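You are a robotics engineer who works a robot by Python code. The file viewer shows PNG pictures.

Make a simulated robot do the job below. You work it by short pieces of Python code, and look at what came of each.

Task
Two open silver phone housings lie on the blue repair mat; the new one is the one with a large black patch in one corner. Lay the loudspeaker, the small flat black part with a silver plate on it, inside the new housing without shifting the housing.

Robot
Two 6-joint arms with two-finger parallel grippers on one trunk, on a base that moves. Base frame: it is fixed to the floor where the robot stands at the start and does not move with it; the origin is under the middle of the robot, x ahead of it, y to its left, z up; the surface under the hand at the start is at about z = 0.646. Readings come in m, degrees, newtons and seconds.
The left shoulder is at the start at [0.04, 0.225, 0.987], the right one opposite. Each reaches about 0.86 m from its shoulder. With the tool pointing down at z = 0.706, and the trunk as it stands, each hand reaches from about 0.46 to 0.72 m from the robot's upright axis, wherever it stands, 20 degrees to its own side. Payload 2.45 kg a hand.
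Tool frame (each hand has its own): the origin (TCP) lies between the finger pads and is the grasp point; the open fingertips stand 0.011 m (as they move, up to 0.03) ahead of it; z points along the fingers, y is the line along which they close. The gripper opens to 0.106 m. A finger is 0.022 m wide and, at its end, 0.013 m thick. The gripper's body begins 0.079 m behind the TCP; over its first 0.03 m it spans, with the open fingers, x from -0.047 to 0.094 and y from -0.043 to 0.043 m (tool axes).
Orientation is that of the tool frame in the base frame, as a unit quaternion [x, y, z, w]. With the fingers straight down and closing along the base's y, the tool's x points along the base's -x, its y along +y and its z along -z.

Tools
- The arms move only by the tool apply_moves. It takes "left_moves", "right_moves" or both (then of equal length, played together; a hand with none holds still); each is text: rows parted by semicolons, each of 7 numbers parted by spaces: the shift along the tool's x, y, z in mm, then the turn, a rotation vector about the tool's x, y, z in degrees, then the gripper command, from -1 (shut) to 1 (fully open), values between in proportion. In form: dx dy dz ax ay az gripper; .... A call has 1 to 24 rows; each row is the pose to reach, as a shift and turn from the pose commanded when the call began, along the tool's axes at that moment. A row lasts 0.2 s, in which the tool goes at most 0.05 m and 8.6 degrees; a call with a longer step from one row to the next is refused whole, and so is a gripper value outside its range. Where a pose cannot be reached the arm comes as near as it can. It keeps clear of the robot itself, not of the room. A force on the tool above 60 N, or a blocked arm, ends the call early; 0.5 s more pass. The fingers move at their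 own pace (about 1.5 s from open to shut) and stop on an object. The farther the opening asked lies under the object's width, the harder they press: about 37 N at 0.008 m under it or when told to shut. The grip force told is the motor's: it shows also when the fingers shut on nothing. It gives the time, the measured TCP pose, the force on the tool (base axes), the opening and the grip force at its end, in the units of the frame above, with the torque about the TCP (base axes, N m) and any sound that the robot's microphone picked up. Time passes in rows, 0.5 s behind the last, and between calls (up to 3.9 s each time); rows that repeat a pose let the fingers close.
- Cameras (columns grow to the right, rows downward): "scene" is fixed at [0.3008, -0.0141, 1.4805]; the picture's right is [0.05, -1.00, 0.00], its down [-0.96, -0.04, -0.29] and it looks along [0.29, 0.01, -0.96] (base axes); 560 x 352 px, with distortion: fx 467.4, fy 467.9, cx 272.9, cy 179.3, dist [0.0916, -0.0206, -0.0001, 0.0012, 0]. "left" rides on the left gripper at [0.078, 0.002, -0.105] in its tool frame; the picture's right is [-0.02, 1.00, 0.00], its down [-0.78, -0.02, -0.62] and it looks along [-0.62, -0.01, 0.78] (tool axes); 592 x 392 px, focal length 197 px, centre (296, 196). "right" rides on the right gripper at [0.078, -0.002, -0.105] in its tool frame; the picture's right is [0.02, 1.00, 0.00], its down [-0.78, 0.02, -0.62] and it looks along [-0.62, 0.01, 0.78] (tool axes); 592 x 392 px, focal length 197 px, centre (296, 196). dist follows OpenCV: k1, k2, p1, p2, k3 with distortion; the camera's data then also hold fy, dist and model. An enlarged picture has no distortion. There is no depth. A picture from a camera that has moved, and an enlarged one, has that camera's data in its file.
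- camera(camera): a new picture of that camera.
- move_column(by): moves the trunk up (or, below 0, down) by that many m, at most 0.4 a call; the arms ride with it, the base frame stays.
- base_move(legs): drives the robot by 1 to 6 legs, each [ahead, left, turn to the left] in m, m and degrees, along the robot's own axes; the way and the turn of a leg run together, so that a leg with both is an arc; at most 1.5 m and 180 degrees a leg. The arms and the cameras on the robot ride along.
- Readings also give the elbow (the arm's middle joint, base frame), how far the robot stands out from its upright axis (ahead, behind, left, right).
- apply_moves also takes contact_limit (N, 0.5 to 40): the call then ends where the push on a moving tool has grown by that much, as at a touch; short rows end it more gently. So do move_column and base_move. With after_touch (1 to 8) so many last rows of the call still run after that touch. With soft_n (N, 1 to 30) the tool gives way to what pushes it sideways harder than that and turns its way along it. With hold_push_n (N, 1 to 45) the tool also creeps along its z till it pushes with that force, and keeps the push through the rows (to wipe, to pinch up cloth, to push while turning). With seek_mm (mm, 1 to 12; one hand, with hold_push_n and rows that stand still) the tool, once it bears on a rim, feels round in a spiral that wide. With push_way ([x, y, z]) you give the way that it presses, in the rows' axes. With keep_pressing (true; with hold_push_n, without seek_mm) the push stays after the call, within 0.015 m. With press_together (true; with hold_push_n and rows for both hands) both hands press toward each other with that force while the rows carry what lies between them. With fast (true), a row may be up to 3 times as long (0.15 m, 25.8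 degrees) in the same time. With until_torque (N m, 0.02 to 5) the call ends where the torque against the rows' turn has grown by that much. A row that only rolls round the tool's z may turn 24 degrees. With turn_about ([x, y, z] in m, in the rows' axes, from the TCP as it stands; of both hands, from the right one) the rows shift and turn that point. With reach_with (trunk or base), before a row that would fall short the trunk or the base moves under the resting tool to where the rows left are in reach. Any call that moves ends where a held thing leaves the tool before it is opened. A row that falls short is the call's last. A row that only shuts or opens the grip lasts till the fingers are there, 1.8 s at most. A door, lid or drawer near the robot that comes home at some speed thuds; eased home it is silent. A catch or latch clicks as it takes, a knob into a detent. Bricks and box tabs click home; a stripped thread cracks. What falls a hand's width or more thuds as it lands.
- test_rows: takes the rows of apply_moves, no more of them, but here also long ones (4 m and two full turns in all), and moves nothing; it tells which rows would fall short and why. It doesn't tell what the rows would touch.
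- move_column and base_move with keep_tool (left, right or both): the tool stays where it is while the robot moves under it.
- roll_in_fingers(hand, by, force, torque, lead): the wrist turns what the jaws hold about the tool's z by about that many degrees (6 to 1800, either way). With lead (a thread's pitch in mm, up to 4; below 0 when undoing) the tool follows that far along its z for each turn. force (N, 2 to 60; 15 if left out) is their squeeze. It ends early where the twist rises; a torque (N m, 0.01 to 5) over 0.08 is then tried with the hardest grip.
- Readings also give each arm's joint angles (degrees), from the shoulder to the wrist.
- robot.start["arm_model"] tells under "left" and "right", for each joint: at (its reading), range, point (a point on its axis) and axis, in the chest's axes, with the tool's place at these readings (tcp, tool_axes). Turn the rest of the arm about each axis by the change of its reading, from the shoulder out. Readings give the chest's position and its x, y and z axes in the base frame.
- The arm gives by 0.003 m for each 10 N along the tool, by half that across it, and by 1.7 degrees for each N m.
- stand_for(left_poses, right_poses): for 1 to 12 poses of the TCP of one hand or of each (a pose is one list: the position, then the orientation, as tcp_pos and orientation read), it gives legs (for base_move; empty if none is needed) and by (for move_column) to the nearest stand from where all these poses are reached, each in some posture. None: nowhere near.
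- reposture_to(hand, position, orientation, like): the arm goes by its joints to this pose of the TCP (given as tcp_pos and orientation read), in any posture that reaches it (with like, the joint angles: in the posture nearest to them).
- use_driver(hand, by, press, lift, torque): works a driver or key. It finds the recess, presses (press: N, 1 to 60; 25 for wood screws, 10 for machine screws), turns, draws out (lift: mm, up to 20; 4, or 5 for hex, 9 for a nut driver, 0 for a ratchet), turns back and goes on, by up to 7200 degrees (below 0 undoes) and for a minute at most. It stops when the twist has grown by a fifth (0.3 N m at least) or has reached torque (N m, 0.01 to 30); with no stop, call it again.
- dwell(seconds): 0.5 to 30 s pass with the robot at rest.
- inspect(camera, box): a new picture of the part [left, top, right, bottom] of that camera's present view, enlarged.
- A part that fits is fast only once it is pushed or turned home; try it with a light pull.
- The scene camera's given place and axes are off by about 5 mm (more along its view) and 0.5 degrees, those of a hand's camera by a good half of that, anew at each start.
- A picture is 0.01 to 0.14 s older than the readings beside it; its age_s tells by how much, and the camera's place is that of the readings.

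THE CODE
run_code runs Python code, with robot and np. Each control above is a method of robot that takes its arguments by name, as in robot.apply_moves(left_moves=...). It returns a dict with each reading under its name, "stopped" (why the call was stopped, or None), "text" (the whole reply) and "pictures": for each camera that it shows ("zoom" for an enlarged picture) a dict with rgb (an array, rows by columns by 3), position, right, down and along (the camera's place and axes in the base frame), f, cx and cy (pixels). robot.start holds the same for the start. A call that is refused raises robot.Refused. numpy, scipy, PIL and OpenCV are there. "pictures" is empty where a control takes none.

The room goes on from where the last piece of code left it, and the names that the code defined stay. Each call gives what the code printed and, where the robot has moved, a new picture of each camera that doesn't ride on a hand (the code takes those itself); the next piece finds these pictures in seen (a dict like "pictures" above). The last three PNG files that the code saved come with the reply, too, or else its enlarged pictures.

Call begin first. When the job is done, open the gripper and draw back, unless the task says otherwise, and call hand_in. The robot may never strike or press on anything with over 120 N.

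Request:
begin()

```text
The code runs in /workdir/runs/start0.
time_s: 0.0
left_tcp_pos: [0.5258, 0.1943, 0.8775]
left_orientation: [0.0, 1.0, 0.0, 0.0]
left_contact_force: [0.4, -0.5, 0.4]
left_ft_torque: [0.02, 0.03, -0.02]
left_finger_gap: 0.106
left_grip_force: 0.1
left_joint angles: [146.2, -4.8, 0.0, 89.1, 4.7, -57.0, 0.1]
left_elbow: [0.2439, 0.2002, 1.2422]
right_tcp_pos: [0.5815, -0.2066, 0.865]
right_orientation: [0.0, 1.0, 0.001, -0.001]
right_contact_force: [0.2, -0.2, -0.4]
right_ft_torque: [0.0, 0.02, 0.01]
right_finger_gap: 0.106
right_grip_force: 0.1
right_joint angles: [135.7, -2.4, 0.0, 73.0, 1.9, -62.7, 0.8]
right_elbow: [0.2893, -0.2107, 1.1993]
trunk travel left (down, up): [-0.1, 0.405]
robot x, y, heading: [-0.0011, -0.0013, 0.3]
stands out: [0.629, 0.341, 0.388, 0.389]
chest position: [0.0002, 0.0002, 0.9874]
chest axes: [[1.0, 0.0, 0.0], [0.0, 1.0, 0.0], [0.0, 0.0, 1.0]]
at 0 s; pictures: scene
```

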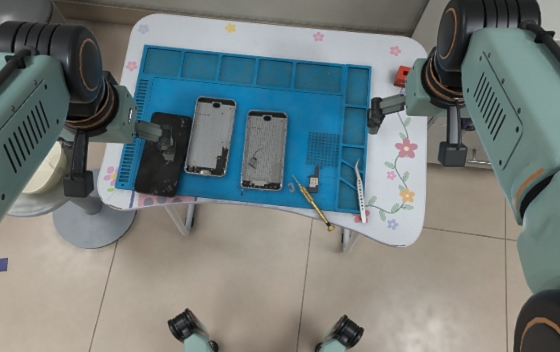

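```python
from PIL import Image
def save(p,name,scale=1):
    im=Image.fromarray(np.asarray(p['rgb']).astype(np.uint8))
    if scale!=1: im=im.resize((int(im.width*scale),int(im.height*scale)),Image.LANCZOS)
    im.save(name)
r=robot.inspect(camera='scene',box=[170,80,380,230])
save(r['pictures']['zoom'],'z1.png')
print({k:v for k,v in r['pictures']['zoom'].items() if k!='rgb'}, r['pictures']['zoom']['rgb'].shape)
r=robot.inspect(camera='scene',box=[275,145,365,235])
save(r['pictures']['zoom'],'z2.png')
print({k:v for k,v in r['pictures']['zoom'].items() if k!='rgb'}, r['pictures']['zoom']['rgb'].shape)
print(robot.start.keys())
r=robot.camera(camera='right')
save(r['pictures']['right'],'r.png',2)
print(r['text'])
```

```text
{'position': array([ 0.3008, -0.0141,  1.4805]), 'right': array([ 0.0461, -0.9989,  0.    ]), 'down': array([-0.9569, -0.0442, -0.2871]), 'along': array([ 0.2867,  0.0132, -0.9579]), 'f': 1094.9, 'cx': 275.3, 'cy': 231.4, 'age_s': 0.053} (350, 560, 3)
{'position': array([ 0.3008, -0.0141,  1.4805]), 'right': array([ 0.0461, -0.9989,  0.    ]), 'down': array([-0.9569, -0.0442, -0.2871]), 'along': array([ 0.2867,  0.0132, -0.9579]), 'f': 1820.2, 'cx': 97.2, 'cy': 133.4, 'age_s': 0.053} (350, 560, 3)
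dict_keys(['stopped', 'text', 'time_s', 'left_tcp_pos', 'left_orientation', 'left_contact_force', 'left_ft_torque', 'left_finger_gap', 'left_grip_force', 'left_joint angles', 'left_elbow', 'right_tcp_pos', 'right_orientation', 'right_contact_force', 'right_ft_torque', 'right_finger_gap', 'right_grip_force', 'right_joint angles', 'right_elbow', 'trunk travel left (down, up)', 'robot x, y, heading', 'stands out', 'chest position', 'chest axes', 'pictures', 'arm_model'])
taken
at 0 s; pictures: z1.png, z2.png, r.png
```

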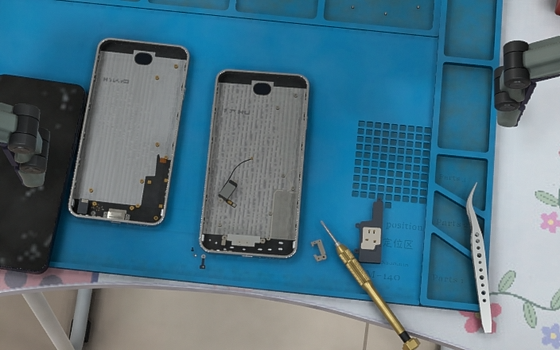

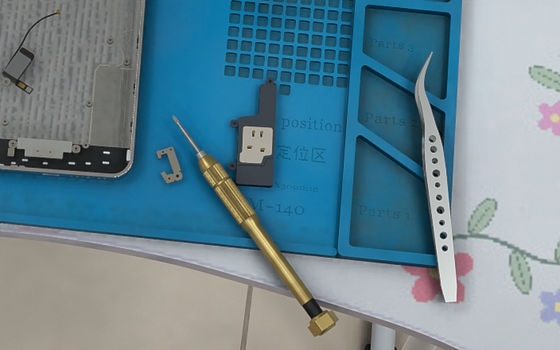

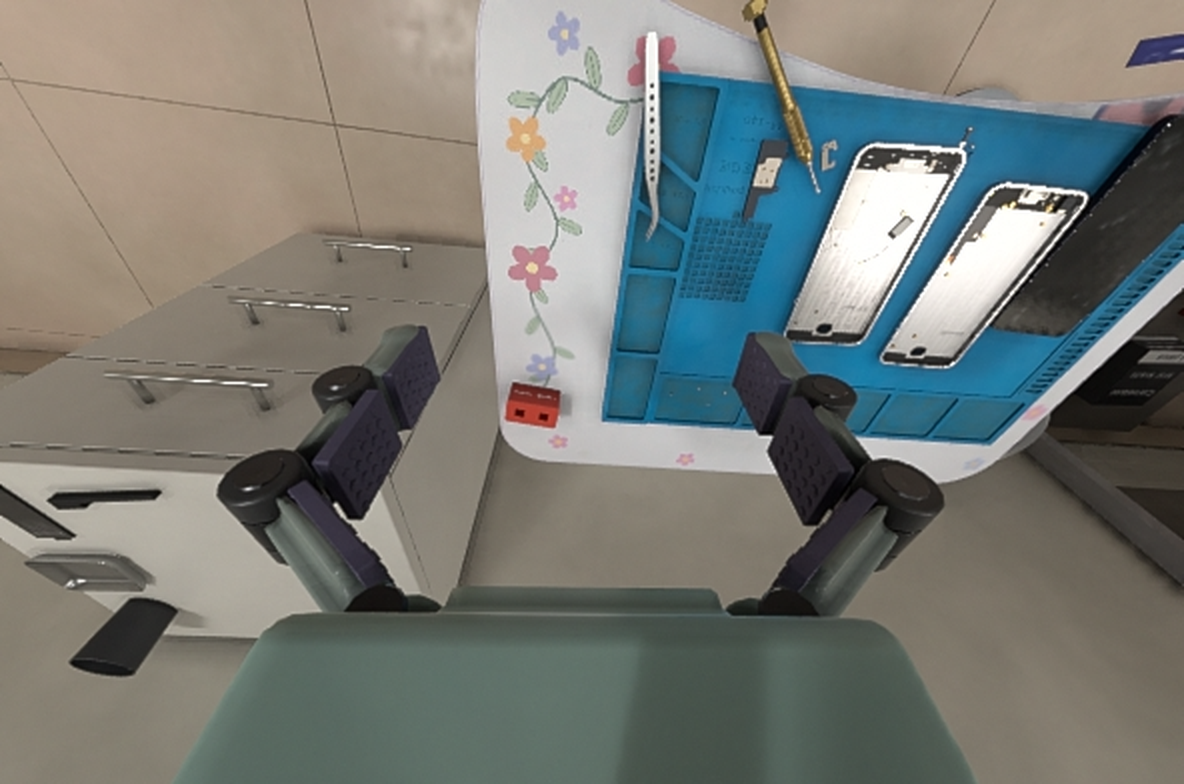

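```python
def bp(p,u,v,z):
    d=np.array(p['along'])+np.array(p['right'])*(u-p['cx'])/p['f']+np.array(p['down'])*(v-p['cy'])/p['f']
    o=np.array(p['position']); t=(z-o[2])/d[2]
    return o+t*d
def proj(p,X):
    d=np.array(X)-np.array(p['position'])
    zc=d@np.array(p['along'])
    return np.array([p['cx']+p['f']*(d@np.array(p['right']))/zc,p['cy']+p['f']*(d@np.array(p['down']))/zc])
Z1=robot.inspect(camera='scene',box=[170,88,300,208])['pictures']['zoom']; save(Z1,'z1.png',2)
Z2=robot.inspect(camera='scene',box=[285,155,345,205])['pictures']['zoom']; save(Z2,'z2.png',2)
Z3=robot.inspect(camera='scene',box=[175,130,245,185])['pictures']['zoom']; save(Z3,'z3.png',2)
for Z in (Z1,Z2,Z3): print({k:v for k,v in Z.items() if k!='rgb'})
print(robot.start['arm_model'])
```

```text
{'position': array([ 0.3008, -0.0141,  1.4805]), 'right': array([ 0.0461, -0.9989,  0.    ]), 'down': array([-0.9569, -0.0442, -0.2871]), 'along': array([ 0.2867,  0.0132, -0.9579]), 'f': 1369.1, 'cx': 390.5, 'cy': 266.0, 'age_s': 0.053}
{'position': array([ 0.3008, -0.0141,  1.4805]), 'right': array([ 0.0461, -0.9989,  0.    ]), 'down': array([-0.9569, -0.0442, -0.2871]), 'along': array([ 0.2867,  0.0132, -0.9579]), 'f': 3273.9, 'cx': -14.3, 'cy': 170.1, 'age_s': 0.053}
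{'position': array([ 0.3008, -0.0141,  1.4805]), 'right': array([ 0.0461, -0.9989,  0.    ]), 'down': array([-0.9569, -0.0442, -0.2871]), 'along': array([ 0.2867,  0.0132, -0.9579]), 'f': 2981.1, 'cx': 679.9, 'cy': 313.5, 'age_s': 0.053}
{'left': {'at': [146.19, -4.78, 0.0, 89.11, 4.74, -57.04, 0.09], 'range': [[-66.0, 170.0], [-23.0, 147.0], [0.0, 0.0], [2.0, 144.0], [-164.0, 164.0], [-115.0, 115.0], [-172.0, 172.0]], 'point': [[0.04, 0.155, 0.0], [0.04, 0.225, 0.0], [0.0941, 0.2169, 0.0808], [0.2452, 0.1979, 0.2525], [0.346, 0.1952, 0.2229], [0.5258, 0.195, 0.1065], [0.5258, 0.195, 0.0515]], 'axis': [[0.0, -1.0, 0.0], [-0.8309, 0.0, 0.5564], [0.0, 0.0, 0.0], [0.0464, 0.9965, 0.0693], [-0.8394, 0.0013, 0.5435], [-0.0015, -1.0, 0.0], [-0.0008, 0.0, 1.0]], 'slides': [False, False, False, False, False, False, False], 'tcp': [0.5259, 0.195, -0.1105], 'tool_axes': [[-1.0, -0.0001, -0.0008], [-0.0001, 1.0, 0.0], [0.0008, 0.0, -1.0]]}, 'right': {'at': [135.69, -2.35, 0.0, 73.02, 1.9, -62.66, 0.77], 'range': [[-66.0, 170.0], [-23.0, 147.0], [0.0, 0.0], [2.0, 144.0], [-164.0, 164.0], [-115.0, 115.0], [-172.0, 172.0]], 'point': [[0.04, -0.155, 0.0], [0.04, -0.225, 0.0], [0.1081, -0.221, 0.0697], [0.2884, -0.2116, 0.2115], [0.3916, -0.2093, 0.1919], [0.5818, -0.2067, 0.0935], [0.5818, -0.2067, 0.0385]], 'axis': [[0.0, -1.0, 0.0], [0.7156, 0.0, -0.6985], [0.0, 0.0, 0.0], [-0.0287, 0.9992, -0.0294], [0.8882, 0.012, -0.4592], [0.0135, -0.9999, 0.0], [0.0001, 0.0, -1.0]], 'slides': [False, False, False, False, False, False, False], 'tcp': [0.5818, -0.2067, -0.1234], 'tool_axes': [[-1.0, 0.0, -0.0001], [0.0, 1.0, 0.0], [0.0001, 0.0, -1.0]]}}
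at 0 s; pictures: z1.png, z2.png, z3.png
```

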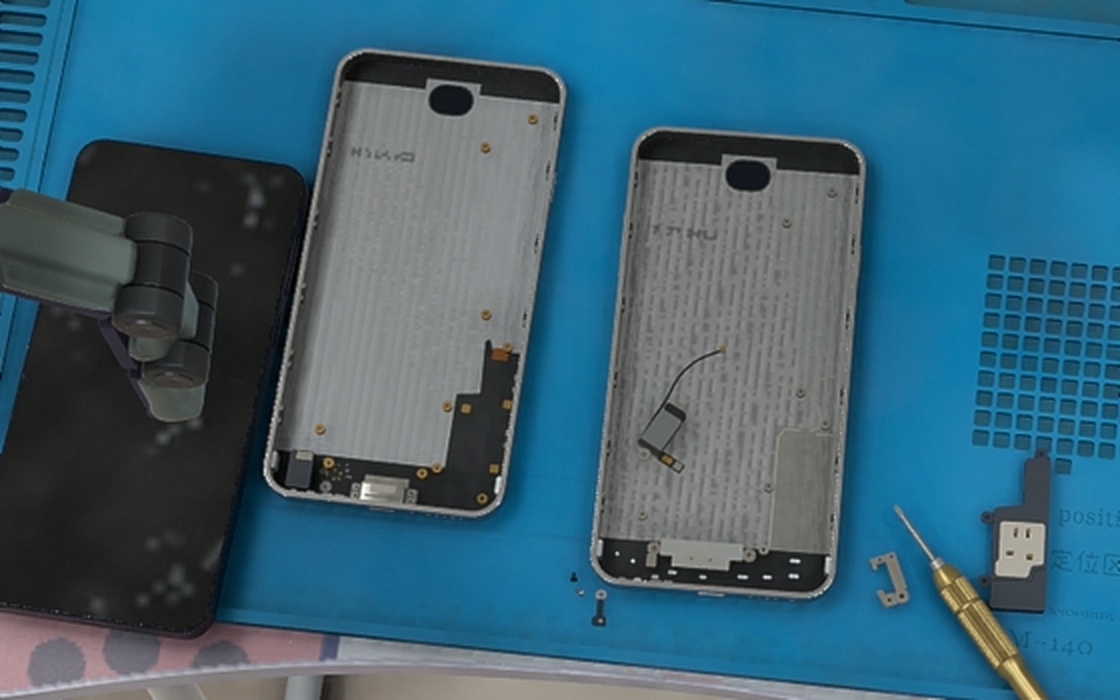

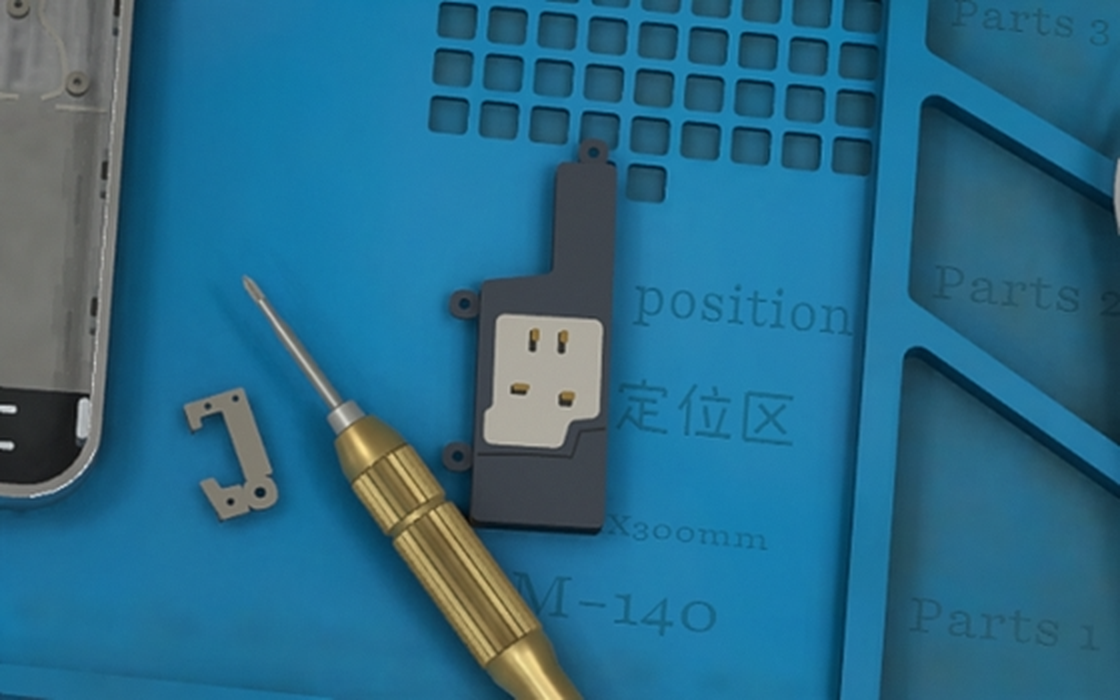

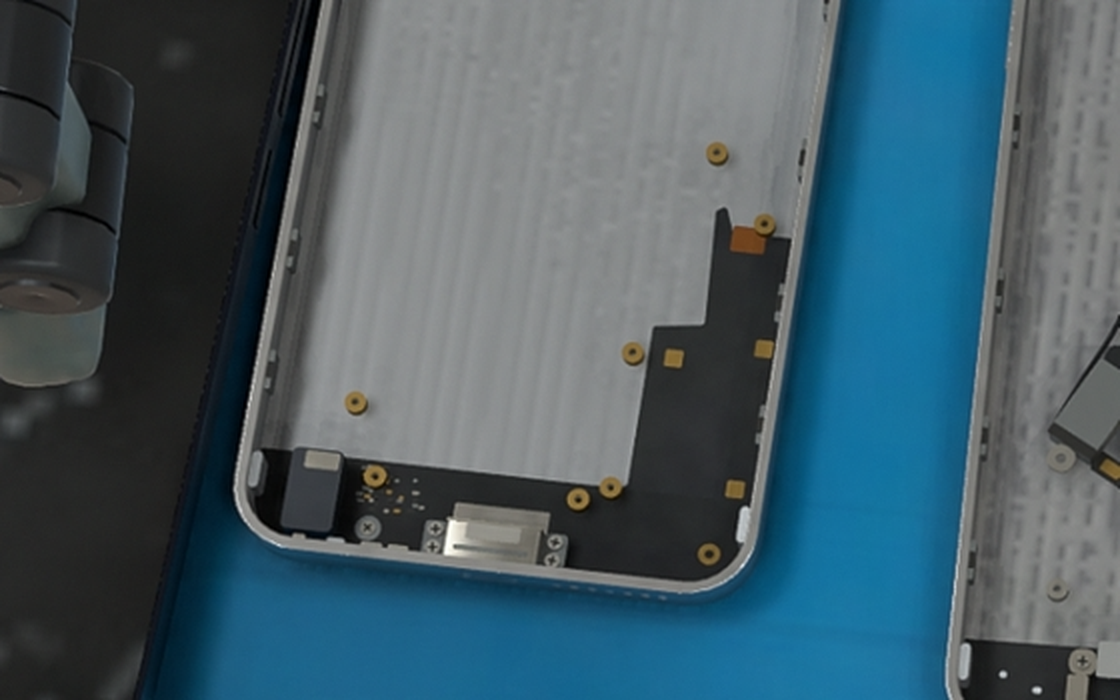

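```python
np.set_printoptions(precision=4,suppress=True)
def b2(p,u,v,z): return bp(p,u/2,v/2,z)
z=0.652
for n,(u,v) in dict(sp_bl=(472,522),sp_br=(604,528),sp_tl=(483,281),sp_neckl=(553,272),sp_topl=(557,165),sp_topr=(616,165),tab_top=(594,151),tab1=(463,303),tab2=(457,456),plate=(545,380),sd_tip=(247,279),sd_a=(345,420),sd_b=(420,520),sd_c=(520,660),sd_edge=(470,525),sd_edge2=(440,480),sd_edge3=(400,435),brk=(275,490)).items():
    print(n,b2(Z2,u,v,z))
for n,(u,v) in dict(h_tl=(340,48),h_tr=(570,68),h_bl=(260,497),h_br=(500,520),h_c=(415,285),boss1=(486,315),boss2=(447,407),boss3=(320,429),boss4=(485,148)).items():
    print(n,b2(Z1,u,v,0.654))
```

```text
sp_bl [ 0.527  -0.0693  0.652 ]
sp_br [ 0.5269 -0.0866  0.652 ]
sp_tl [ 0.5601 -0.07    0.652 ]
sp_neckl [ 0.5617 -0.0792  0.652 ]
sp_topl [ 0.5767 -0.0795  0.652 ]
sp_topr [ 0.5771 -0.0873  0.652 ]
tab_top [ 0.5789 -0.0843  0.652 ]
tab1 [ 0.5569 -0.0674  0.652 ]
tab2 [ 0.5358 -0.0672  0.652 ]
plate [ 0.5468 -0.0785  0.652 ]
sd_tip [ 0.5589 -0.0388  0.652 ]
sd_a [ 0.5401 -0.0523  0.652 ]
sd_b [ 0.5269 -0.0625  0.652 ]
sd_c [ 0.5086 -0.076   0.652 ]
sd_edge [ 0.5265 -0.0691  0.652 ]
sd_edge2 [ 0.5325 -0.065   0.652 ]
sd_edge3 [ 0.5384 -0.0596  0.652 ]
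brk [ 0.5301 -0.0434  0.652 ]
h_tl [0.7093 0.1516 0.654 ]
h_tr [0.7056 0.0747 0.654 ]
h_bl [0.5521 0.1624 0.654 ]
h_br [0.548 0.086 0.654]
h_c [0.6261 0.1195 0.654 ]
boss1 [0.6168 0.0958 0.654 ]
boss2 [0.5849 0.1058 0.654 ]
boss3 [0.5756 0.1456 0.654 ]
boss4 [0.6754 0.1006 0.654 ]
at 0 s; pictures: none, as the robot has not moved
```

```python
from scipy.spatial.transform import Rotation as Rot
state=dict(robot.start)
grip={'left':1.0,'right':1.0}
def upd(r):
    for k,v in r.items():
        if k not in('pictures','text'): state[k]=v
    return r
def pose(h): return np.array(state[h+'_tcp_pos'],float),Rot.from_quat(state[h+'_orientation'])
DOWN=Rot.from_quat([0,1,0,0])
def ori(yaw=0,pitch=0,roll=0):
    return Rot.from_euler('z',yaw,degrees=True)*Rot.from_euler('y',pitch,degrees=True)*Rot.from_euler('x',roll,degrees=True)*DOWN
def mkrows(h,P,R=None,g=None,step=0.03,astep=6,hold=0,n=None):
    p0,R0=pose(h)
    if R is None: R=R0
    if g is None: g=grip[h]
    d=R0.inv().apply(np.array(P)-p0); rv=(R0.inv()*R).as_rotvec(degrees=True)
    if n is None: n=int(max(1,np.ceil(np.linalg.norm(d)/step),np.ceil(np.linalg.norm(rv)/astep)))
    rows=[list(d*1000*i/n)+list(rv*i/n)+[g] for i in range(1,n+1)]
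    rows+= [rows[-1]]*hold
    return '; '.join(' '.join('%.3f'%x for x in r) for r in rows)
def show(r,h='right'):
    print('stopped',r.get('stopped'),'| t',r.get('time_s'),'| pos',r[h+'_tcp_pos'],'q',r[h+'_orientation'],'F',r[h+'_contact_force'],'T',r[h+'_ft_torque'],'gap',r[h+'_finger_gap'],'gf',r[h+'_grip_force'])
def go(h,P,R=None,g=None,step=0.03,astep=6,hold=0,n=None,**kw):
    rows=mkrows(h,P,R,g,step,astep,hold,n)
    if g is not None: grip[h]=g
    r=upd(robot.apply_moves(**{h+'_moves':rows},**kw)); show(r,h); return r
for P in ([0.56,-0.078,0.76],[0.56,-0.078,0.675],[0.63,0.12,0.76],[0.63,0.12,0.675]):
    print(P,robot.test_rows(right_moves=mkrows('right',P,ori(0),n=1))['text'])
for P in ([0.56,-0.078,0.675],[0.63,0.12,0.675]):
    print('L',P,robot.test_rows(left_moves=mkrows('left',P,ori(0),n=1))['text'])
```

```text
[0.56, -0.078, 0.76] right hand would fall short: row 1 (row 1: the arm would meet the robot's body; short by 0.023 m and 0.0 degrees; the last pose is in reach with the trunk moved by 0.1 m; with reach_with the robot looks for a place from which the rows are in reach)
[0.56, -0.078, 0.675] every row is in reach
[0.63, 0.12, 0.76] right hand would fall short: row 1 (row 1: the arm would meet the robot's body; short by 0.19 m and 0.0 degrees; no clear posture reaches the last pose from here; it does with the base 0.0 m ahead and 0.3 to the left; with reach_with the robot looks for a place from which the rows are in reach)
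[0.63, 0.12, 0.675] right hand would fall short: row 1 (row 1: the arm would meet the robot's body; short by 0.2 m and 0.0 degrees; no clear posture reaches the last pose from here; it does with the base 0.212 m ahead and 0.212 to the left and the trunk moved by 0.3; with reach_with the robot looks for a place from which the rows are in reach)
L [0.56, -0.078, 0.675] left hand would fall short: row 1 (row 1: the arm would meet the robot's body; short by 0.257 m and 0.0 degrees; no clear posture reaches the last pose from here; it does with the base 0.0 m ahead and -0.2 to the left; with reach_with the robot looks for a place from which the rows are in reach)
L [0.63, 0.12, 0.675] every row is in reach
at 0 s; pictures: scene
```

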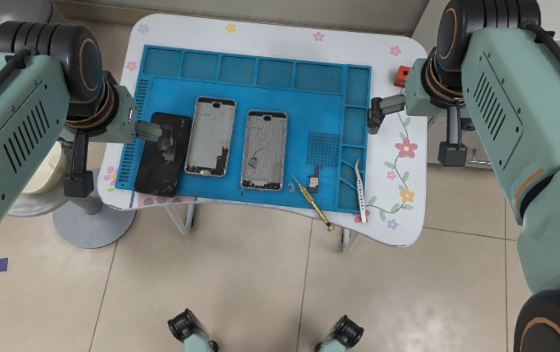

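```python
q=list(ori(0).as_quat())
ps=[[0.555,-0.078,0.67]+q,[0.555,-0.078,0.78]+q,[0.63,0.12,0.67]+q,[0.63,0.12,0.78]+q]
print(robot.stand_for(right_poses=ps)['text'])
print(robot.stand_for(left_poses=ps)['text'])
S=robot.camera(camera='scene')['pictures']['scene']; save(S,'s.png',2)
print({k:v for k,v in S.items() if k!='rgb'})
for n,(u,v) in dict(wl=(185,320),wr=(347,325),stool=(95,248),stool2=(130,225),legl=(185,235),legr=(345,252)).items(): print(n,bp(S,u,v,0.0))
L=robot.camera(camera='left')['pictures']['left']; save(L,'l.png',2)
```

```text
legs: [[0.075, 0.15, 0.0], [0.0, 0.0, 15.0]]
by: 0.0
legs: [[0.0, -0.075, 0.0], [0.0, 0.0, -30.0]]
by: 0.0
{'position': array([ 0.3008, -0.0141,  1.4805]), 'right': array([ 0.0461, -0.9989,  0.    ]), 'down': array([-0.9569, -0.0442, -0.2871]), 'along': array([ 0.2867,  0.0132, -0.9579]), 'f': 467.4, 'cx': 272.9, 'cy': 179.3, 'fy': 467.9, 'dist': array([ 0.0916, -0.0206, -0.0001,  0.0012,  0.    ]), 'model': 'radial', 'age_s': 0.053}
wl [0.2866 0.2521 0.    ]
wr [ 0.2947 -0.2388  0.    ]
stool [0.491  0.5587 0.    ]
stool2 [0.5696 0.4578 0.    ]
legl [0.5455 0.2781 0.    ]
legr [ 0.5149 -0.2323  0.    ]
at 0 s; pictures: scene, s.png, l.png
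```

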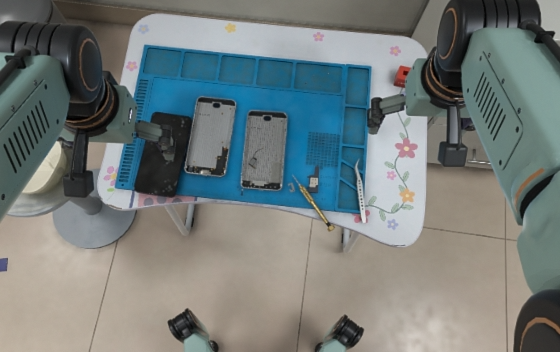

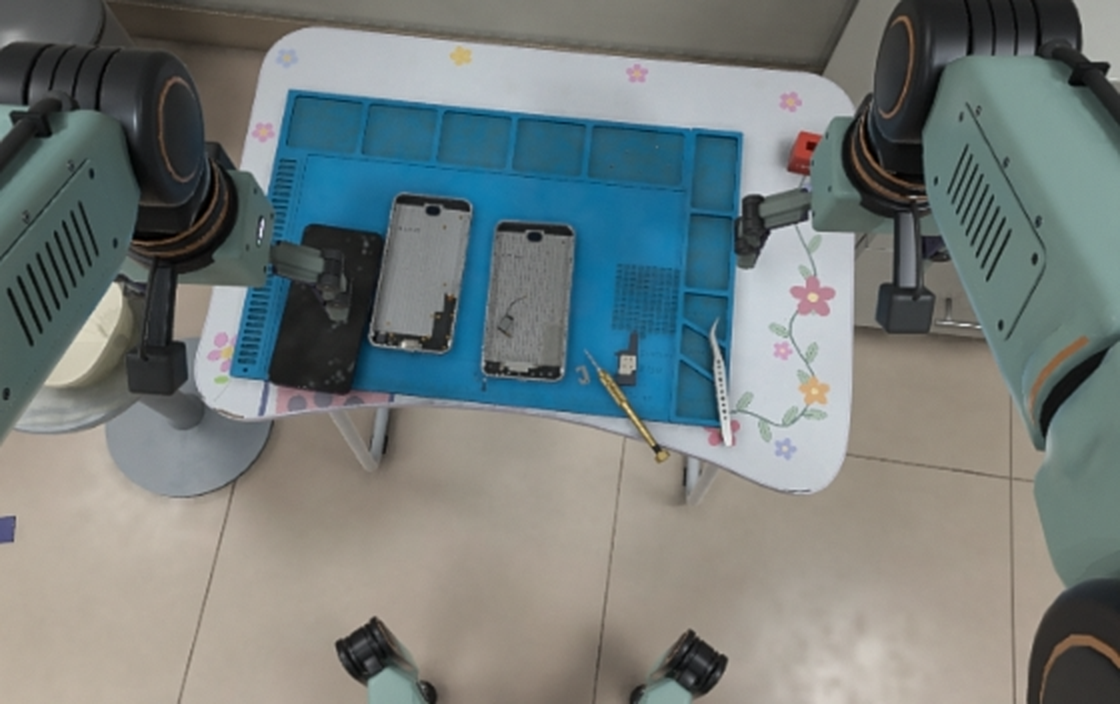

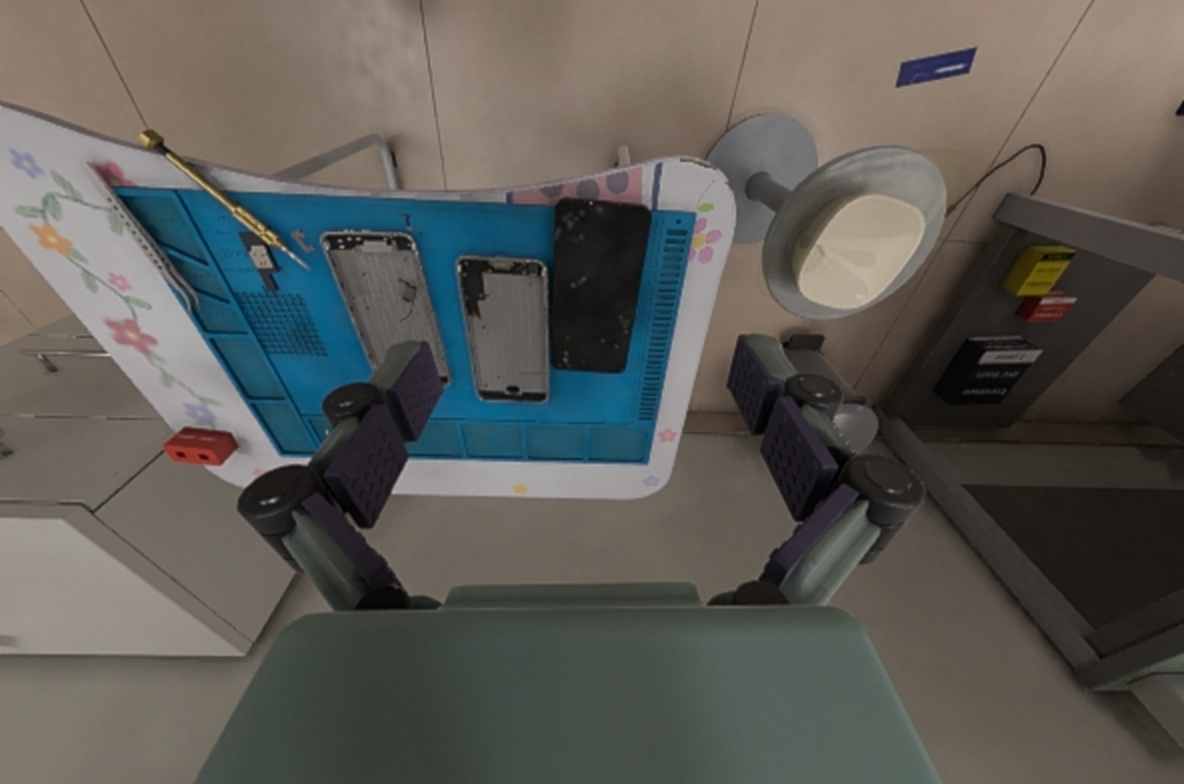

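```python
def tri(obs):
    A=np.zeros((3,3));b=np.zeros(3)
    for p,u,v in obs:
        d=np.array(p['along'])+np.array(p['right'])*(u-p['cx'])/p['f']+np.array(p['down'])*(v-p['cy'])/p['f']; d/=np.linalg.norm(d)
        M=np.eye(3)-np.outer(d,d); A+=M; b+=M@np.array(p['position'])
    X=np.linalg.solve(A,b)
    return X,[np.round(proj(p,X)-np.array([u,v]),1) for p,u,v in obs]
print(robot.test_rows(left_moves=mkrows('left',[0.526,0.23,0.88],ori(100)))['text'])
go('left',[0.526,0.23,0.88],ori(100))
L2=robot.camera(camera='left')['pictures']['left']; save(L2,'l.png',2)
for uv in [(0,0),(296,0),(591,0),(0,196),(591,196)]: print(uv,bp(L2,*uv,0))
```

```text
every row is in reach
stopped None | t 4.0 | pos [0.5267, 0.2309, 0.8788] q [0.766, -0.642, 0.002, 0.0] F [0.0, -0.3, -0.7] T [0.01, -0.01, 0.0] gap 0.106 gf 0.0
(0, 0) [1.6025 0.2026 0.    ]
(296, 0) [0.5568 0.0429 0.    ]
(591, 0) [-0.4804 -0.1155  0.    ]
(0, 196) [2.2913 1.2123 0.    ]
(591, 196) [-1.425   0.6373  0.    ]
at 4 s; pictures: scene, l.png
```

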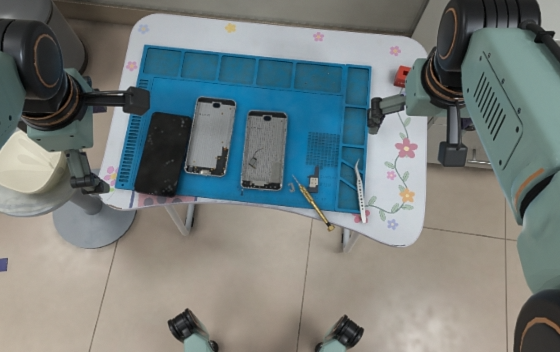

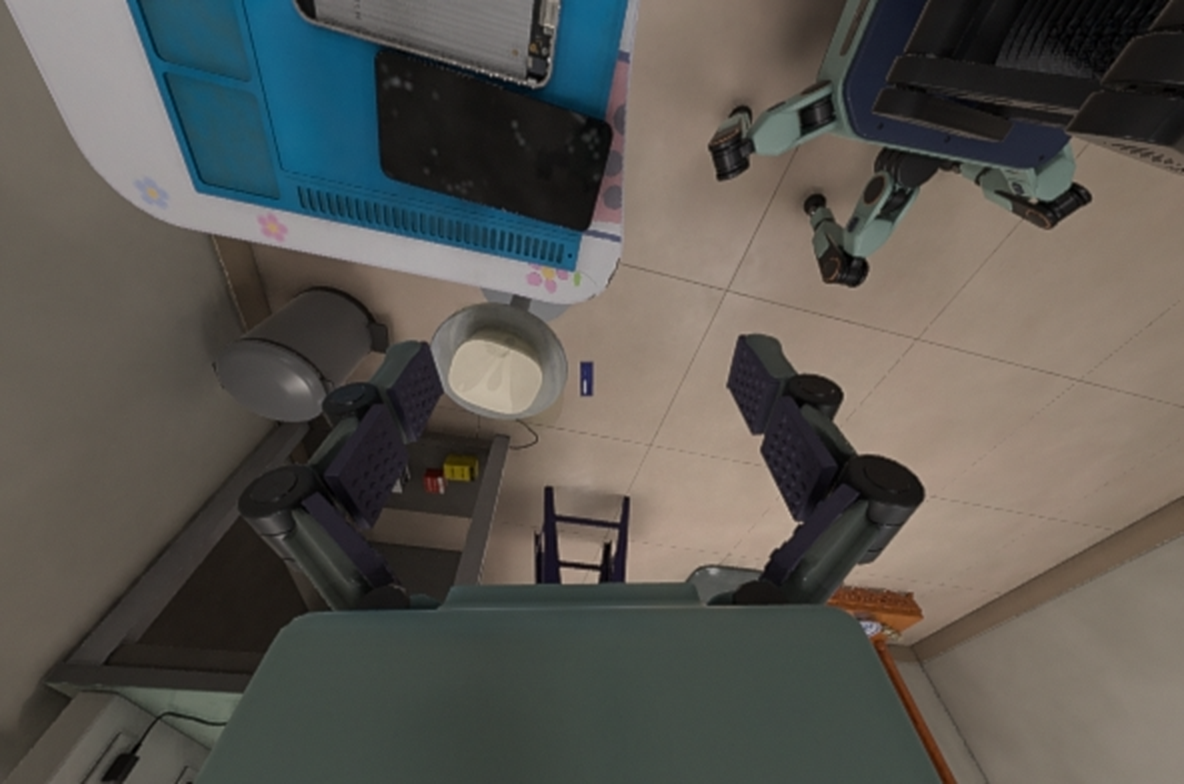

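```python
go('left',[0.526,0.225,0.88],ori(0))
r=upd(robot.base_move(legs=[[0,0.23,0]])); print(r['text'])
for P in ([0.555,-0.078,0.78],[0.555,-0.078,0.67],[0.63,0.12,0.78],[0.63,0.12,0.67]):
    print(P,robot.test_rows(right_moves=mkrows('right',P,ori(0),n=1))['text'])
```

```text
stopped None | t 7.8 | pos [0.5255, 0.2255, 0.8816] q [0.002, 1.0, 0.001, 0.002] F [-0.2, 0.1, 0.2] T [0.0, 0.0, 0.0] gap 0.106 gf 0.1
time_s: 12.3
left_tcp_pos: [0.5266, 0.4581, 0.8802]
left_orientation: [0.001, 1.0, 0.001, 0.001]
left_contact_force: [0.5, 0.0, 0.2]
left_ft_torque: [0.06, 0.01, 0.02]
left_finger_gap: 0.106
left_grip_force: 0.0
left_joint angles: [146.6, -0.1, 0.0, 89.3, -0.1, -57.3, -0.1]
left_elbow: [0.2431, 0.4588, 1.2421]
right_tcp_pos: [0.5824, 0.0278, 0.8635]
right_orientation: [0.0, 1.0, 0.001, -0.001]
right_contact_force: [-0.7, 0.8, -0.6]
right_ft_torque: [0.01, -0.01, -0.01]
right_finger_gap: 0.106
right_grip_force: 0.0
right_joint angles: [135.7, -2.4, 0.0, 73.0, 1.9, -62.6, 0.8]
right_elbow: [0.2877, 0.0242, 1.1988]
trunk travel left (down, up): [-0.1, 0.405]
robot x, y, heading: [0.001, 0.2337, 0.1]
stands out: [0.63, 0.331, 0.389, 0.389]
chest position: [0.0011, 0.2341, 0.9867]
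chest axes: [[1.0, 0.0004, -0.0009], [-0.0004, 1.0, 0.0002], [0.0009, -0.0002, 1.0]]
[0.555, -0.078, 0.78] every row is in reach
[0.555, -0.078, 0.67] every row is in reach
[0.63, 0.12, 0.78] every row is in reach
[0.63, 0.12, 0.67] every row is in reach
at 12 s; pictures: scene
```

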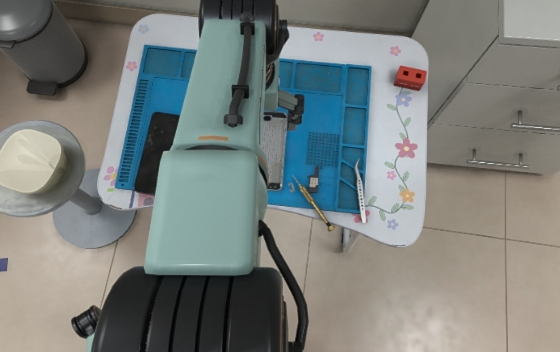

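```python
go('right',[0.575,-0.078,0.76],ori(0),g=-0.45,hold=4)
def cam(c='right'): return robot.camera(camera=c)['pictures'][c]
def zoom(c,box): return robot.inspect(camera=c,box=[int(round(b)) for b in box])['pictures']['zoom']
def zoomat(c,X,w=120):
    p=cam(c); u,v=proj(p,X); h=w*p['rgb'].shape[0]/p['rgb'].shape[1]
    H,W=p['rgb'].shape[:2]
    u=np.clip(u,w/2,W-w/2); v=np.clip(v,h/2,H-h/2)
    return zoom(c,[u-w/2,v-h/2,u+w/2,v+h/2])
A0=cam(); save(A0,'a0.png',2)
A1=zoomat('right',[0.553,-0.075,0.652],150); save(A1,'a1.png',2)
print({k:v for k,v in A1.items() if k!='rgb'},A1['rgb'].shape)
```

```text
stopped None | t 14.2 | pos [0.5752, -0.0778, 0.7609] q [0.0, 1.0, -0.003, -0.001] F [-0.4, -0.1, 0.3] T [-0.01, -0.01, -0.05] gap 0.0299 gf 0.0
{'position': array([ 0.4986, -0.0801,  0.8674]), 'right': array([-0.0207,  0.9998, -0.0035]), 'down': array([0.7837, 0.0184, 0.6208]), 'along': array([ 0.6207,  0.01  , -0.784 ]), 'f': 778.6, 'cx': 276.3, 'cy': 545.3, 'age_s': 0.034} (392, 592, 3)
at 14 s; pictures: scene, a0.png, a1.png
```

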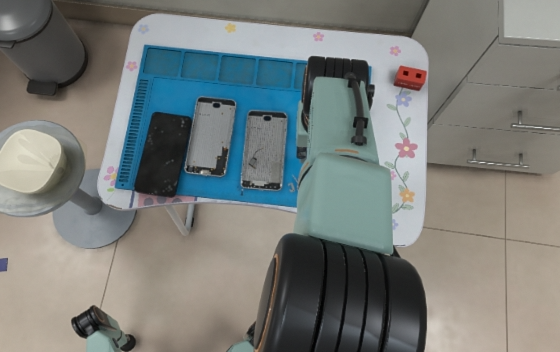

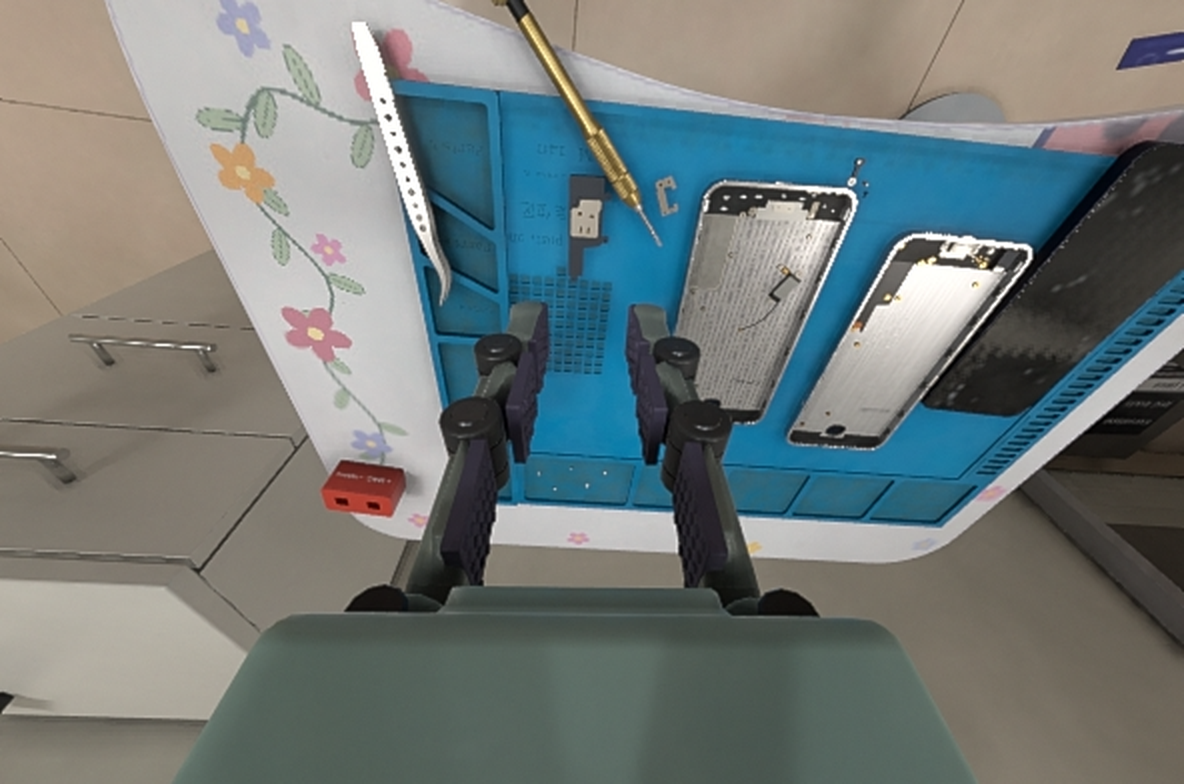

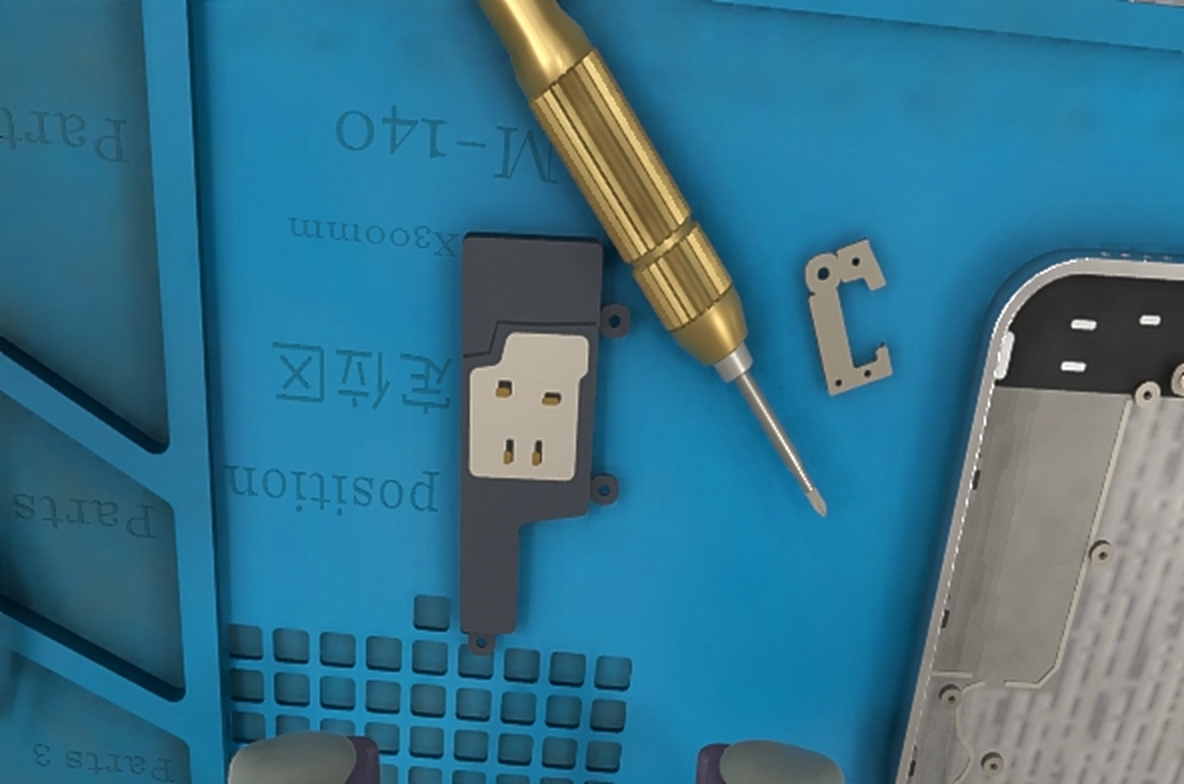

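```python
go('right',[0.575,-0.16,0.74],ori(0),hold=2)
A2=zoomat('right',[0.553,-0.072,0.652],130); save(A2,'a2.png',2)
go('right',[0.575,0.0,0.74],ori(0),hold=2)
A3=zoomat('right',[0.553,-0.072,0.652],130); save(A3,'a3.png',2)
A4=zoom('right',[220,135,370,235]); save(A4,'a4.png',2)
```

```text
stopped None | t 15.4 | pos [0.5752, -0.1611, 0.7398] q [-0.001, 1.0, 0.003, -0.001] F [0.5, 0.3, 0.2] T [0.01, -0.02, -0.01] gap 0.0299 gf 0.1
stopped None | t 17.2 | pos [0.5733, 0.0, 0.7396] q [0.0, 1.0, 0.0, 0.003] F [0.3, -0.6, 0.0] T [0.04, -0.02, 0.02] gap 0.0299 gf 0.0
at 17 s; pictures: scene, a2.png, a3.png, a4.png
```

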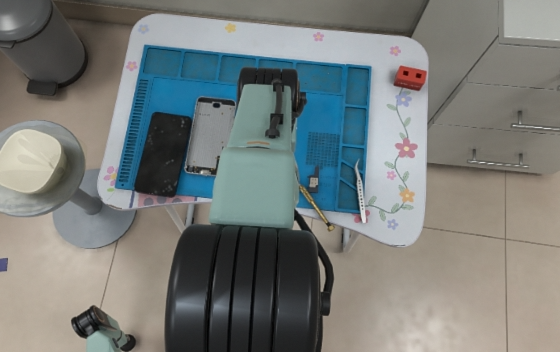

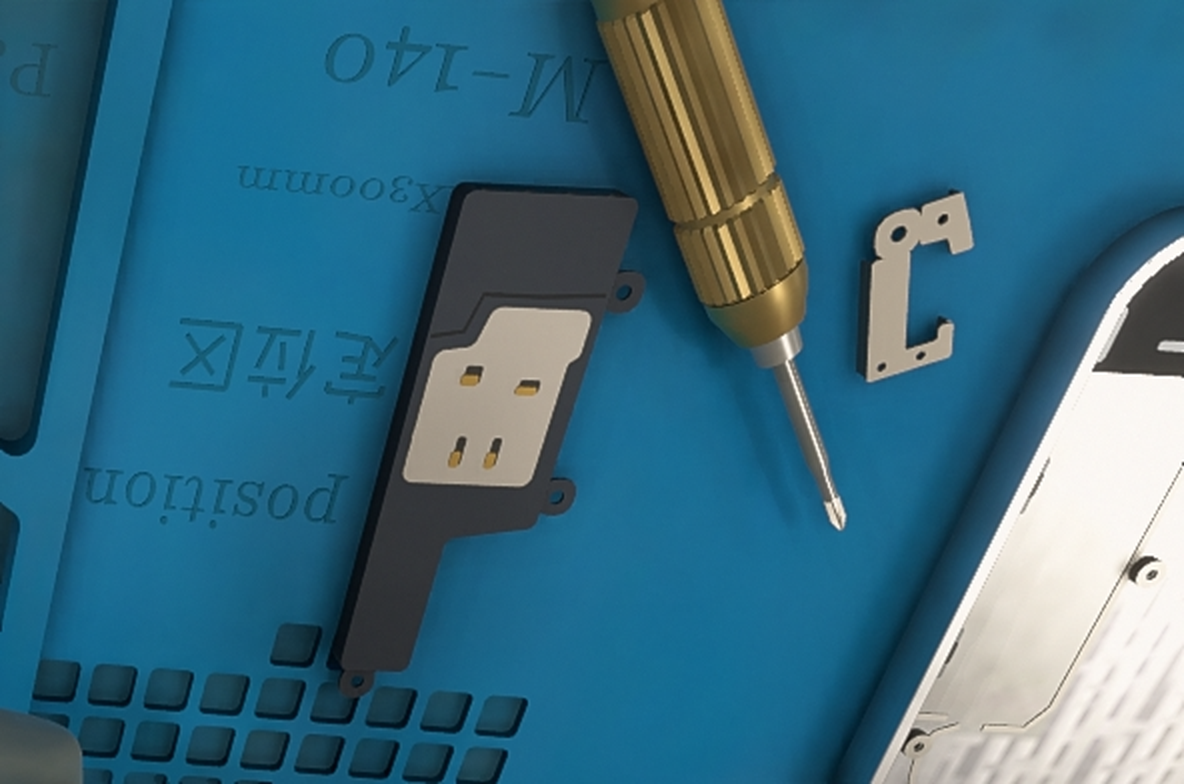

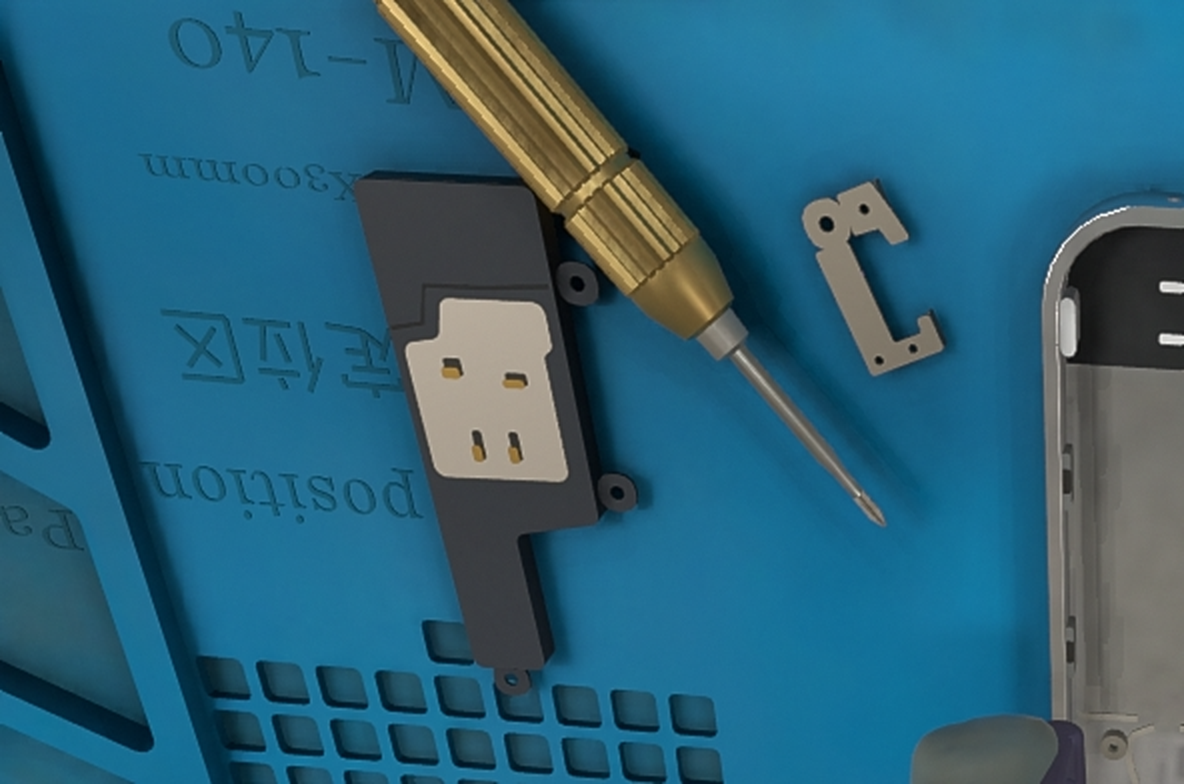

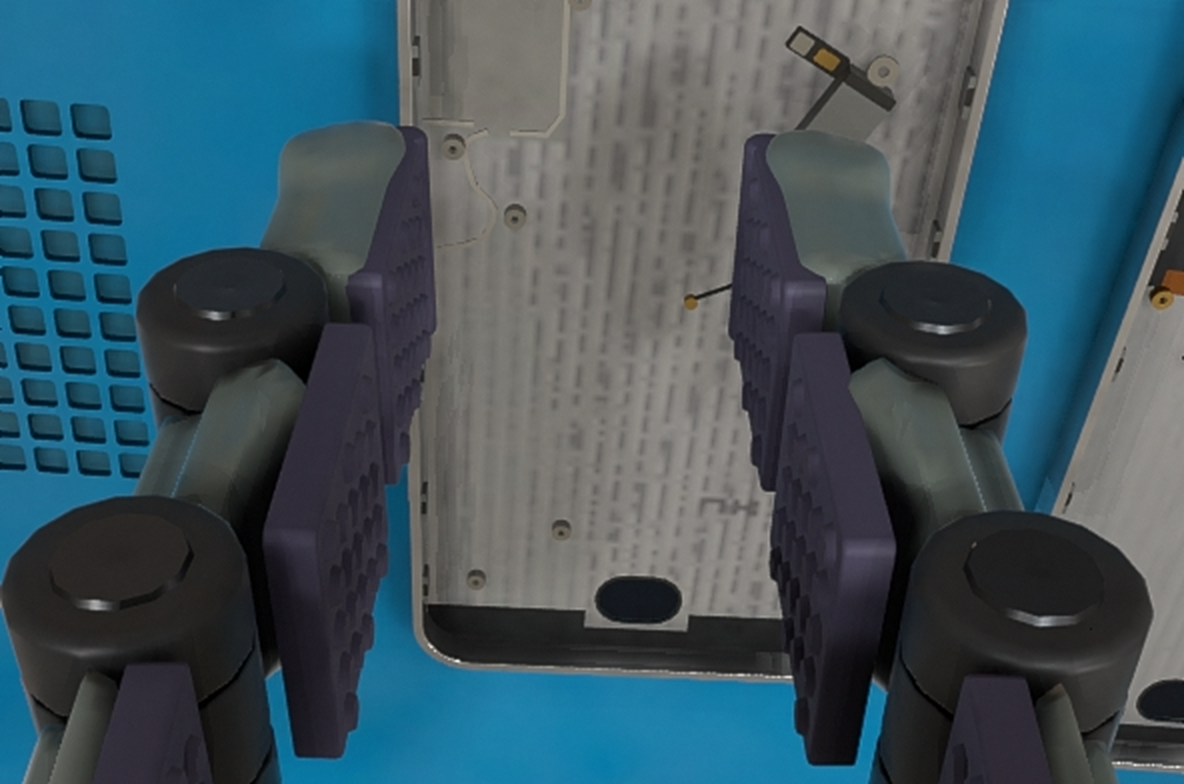

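```python
def T(name,*o):
    X,e=tri([(p,u/2,v/2) for p,u,v in o]); print(name,X,e); return X
pts={}
pts['tab_top']=T('tab_top',(A1,481,643),(A2,357,681),(A3,511,680))
pts['tab1']=T('tab1',(A1,604,490),(A2,556,496),(A3,617,492))
pts['tab2']=T('tab2',(A1,615,320),(A2,624,291),(A3,577,283))
pts['pin']=T('pin',(A1,504,391),(A2,470,380),(A3,451,372))
pts['c_br']=T('corner br top',(A1,464,238),(A2,468,191),(A3,355,181))
pts['c_bl']=T('corner bl top',(A1,602,244),(A2,638,199),(A3,530,186))
pts['c_neck']=T('neck inner',(A1,521,524),(A2,445,541),(A3,518,535))
pts['c_sh']=T('shoulder',(A1,588,513),(A2,535,526),(A3,582,526))
pts['c_tl']=T('neck top l',(A1,515,632),(A2,409,669),(A3,543,669))
pts['c_tr']=T('neck top r',(A1,461,631),(A2,342,668),(A3,477,666))
pts['mat0']=T('mat 0',(A1,354,133),(A2,346,58),(A3,195,42))
pts['matq']=T('mat qu',(A1,301,371),(A2,210,355),(A3,206,347))
pts['sdtip']=T('sd tip',(A1,824,515),(A2,840,529),(A3,884,525))
pts['sdcol']=T('sd collar',(A1,738,374),(A2,780,358),(A3,733,350))
pts['brk']=T('brk hole',(A1,838,383),(A2,881,367),(A3,878,360))
# fingertip in tool frame
p0,R0=pose('right')
def toolray(p,u,v):
    d=np.array(p['along'])+np.array(p['right'])*(u-p['cx'])/p['f']+np.array(p['down'])*(v-p['cy'])/p['f']
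    return R0.inv().apply(np.array(p['position'])-p0),R0.inv().apply(d)
for n,(u,v),y in (('L near tip',(427,128),-0.015),('L far tip',(437,332),-0.015),('R near',(746,135),0.015),('R far',(729,330),0.015)):
    o,d=toolray(A4,u/2,v/2)
    print(n,'at x=+-11',[o+d*(x-o[0])/d[0] for x in (0.011,-0.011)],'at y',o+d*(y-o[1])/d[1])
```

```text
tab_top [ 0.5868 -0.0889  0.6508] [array([ 1.5, -3.3]), array([-1.5,  1.3]), array([-0.7,  2.8])]
tab1 [ 0.5649 -0.0721  0.6506] [array([ 1.5, -3.8]), array([-1.6,  1.4]), array([-0.5,  3.2])]
tab2 [ 0.5438 -0.0716  0.6508] [array([ 1.5, -3.7]), array([-1.6,  1.2]), array([-0.4,  3.3])]
pin [ 0.5522 -0.0857  0.6527] [array([ 1.2, -3.3]), array([-1.3,  0.7]), array([-0.3,  3.4])]
corner br top [ 0.5347 -0.0906  0.6521] [array([ 1.7, -3.8]), array([-1.7,  1.3]), array([-0.6,  3.4])]
corner bl top [ 0.5349 -0.0737  0.6522] [array([ 1.4, -4. ]), array([-1.4,  0.7]), array([-0.2,  4.3])]
neck inner [ 0.5695 -0.0834  0.6518] [array([ 1.1, -3.2]), array([-1.1,  0.4]), array([-0.2,  3.5])]
shoulder [ 0.567  -0.0749  0.6545] [array([-0.7, -3.1]), array([-0.1,  1.9]), array([0.9, 1.9])]
neck top l [ 0.5844 -0.084   0.6528] [array([ 1.4, -3.1]), array([-1.5,  1.4]), array([-0.7,  2.4])]
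neck top r [ 0.5845 -0.0917  0.6524] [array([ 1.6, -3.3]), array([-1.6,  1.1]), array([-0.7,  2.9])]
mat 0 [ 0.5242 -0.1039  0.6481] [array([ 1.3, -4.9]), array([-1.5,  1.2]), array([0.1, 5. ])]
mat qu [ 0.5513 -0.1123  0.6489] [array([ 1.7, -3. ]), array([-1.5,  0.6]), array([-0.7,  3.1])]
sd tip [ 0.5661 -0.0427  0.6555] [array([ 1.7, -3.7]), array([-1.7,  1.1]), array([-0.6,  3.4])]
sd collar [ 0.5487 -0.0558  0.6553] [array([ 1.9, -4. ]), array([-1.9,  1.1]), array([-0.7,  3.8])]
brk hole [ 0.5506 -0.0423  0.6508] [array([ 1.6, -3.9]), array([-1.6,  1.2]), array([-0.5,  3.6])]
L near tip at x=+-11 [array([ 0.011 , -0.0166,  0.0329]), array([-0.011 , -0.0217,  0.0782])] at y [ 0.0178 -0.015   0.0189]
L far tip at x=+-11 [array([ 0.011 , -0.0126, -0.0029]), array([-0.011 , -0.0164,  0.0306])] at y [-0.003  -0.015   0.0184]
R near at x=+-11 [array([0.011 , 0.0143, 0.0328]), array([-0.011 ,  0.0193,  0.0781])] at y [0.0079 0.015  0.0391]
R far at x=+-11 [array([ 0.011 ,  0.0105, -0.0018]), array([-0.011 ,  0.0142,  0.0321])] at y [-0.0155  0.015   0.039 ]
at 17 s; pictures: none, as the robot has not moved
```

```python
go('right',[0.63,0.06,0.76],ori(0),hold=2)
H1=zoomat('right',[0.632,0.115,0.652],230); save(H1,'h1.png',2)
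go('right',[0.68,0.12,0.76],ori(0),hold=2)
H2=zoomat('right',[0.625,0.115,0.652],260); save(H2,'h2.png',2)
```

```text
stopped None | t 18.3 | pos [0.6305, 0.062, 0.7614] q [0.0, 1.0, -0.002, -0.001] F [0.0, 0.3, 0.1] T [-0.04, 0.04, 0.01] gap 0.0299 gf 0.0
stopped None | t 19.8 | pos [0.6737, 0.1143, 0.7585] q [0.0, 1.0, -0.001, 0.0] F [0.1, -0.6, 0.4] T [0.02, -0.05, 0.02] gap 0.0299 gf 0.0
at 20 s; pictures: scene, h1.png, h2.png
```

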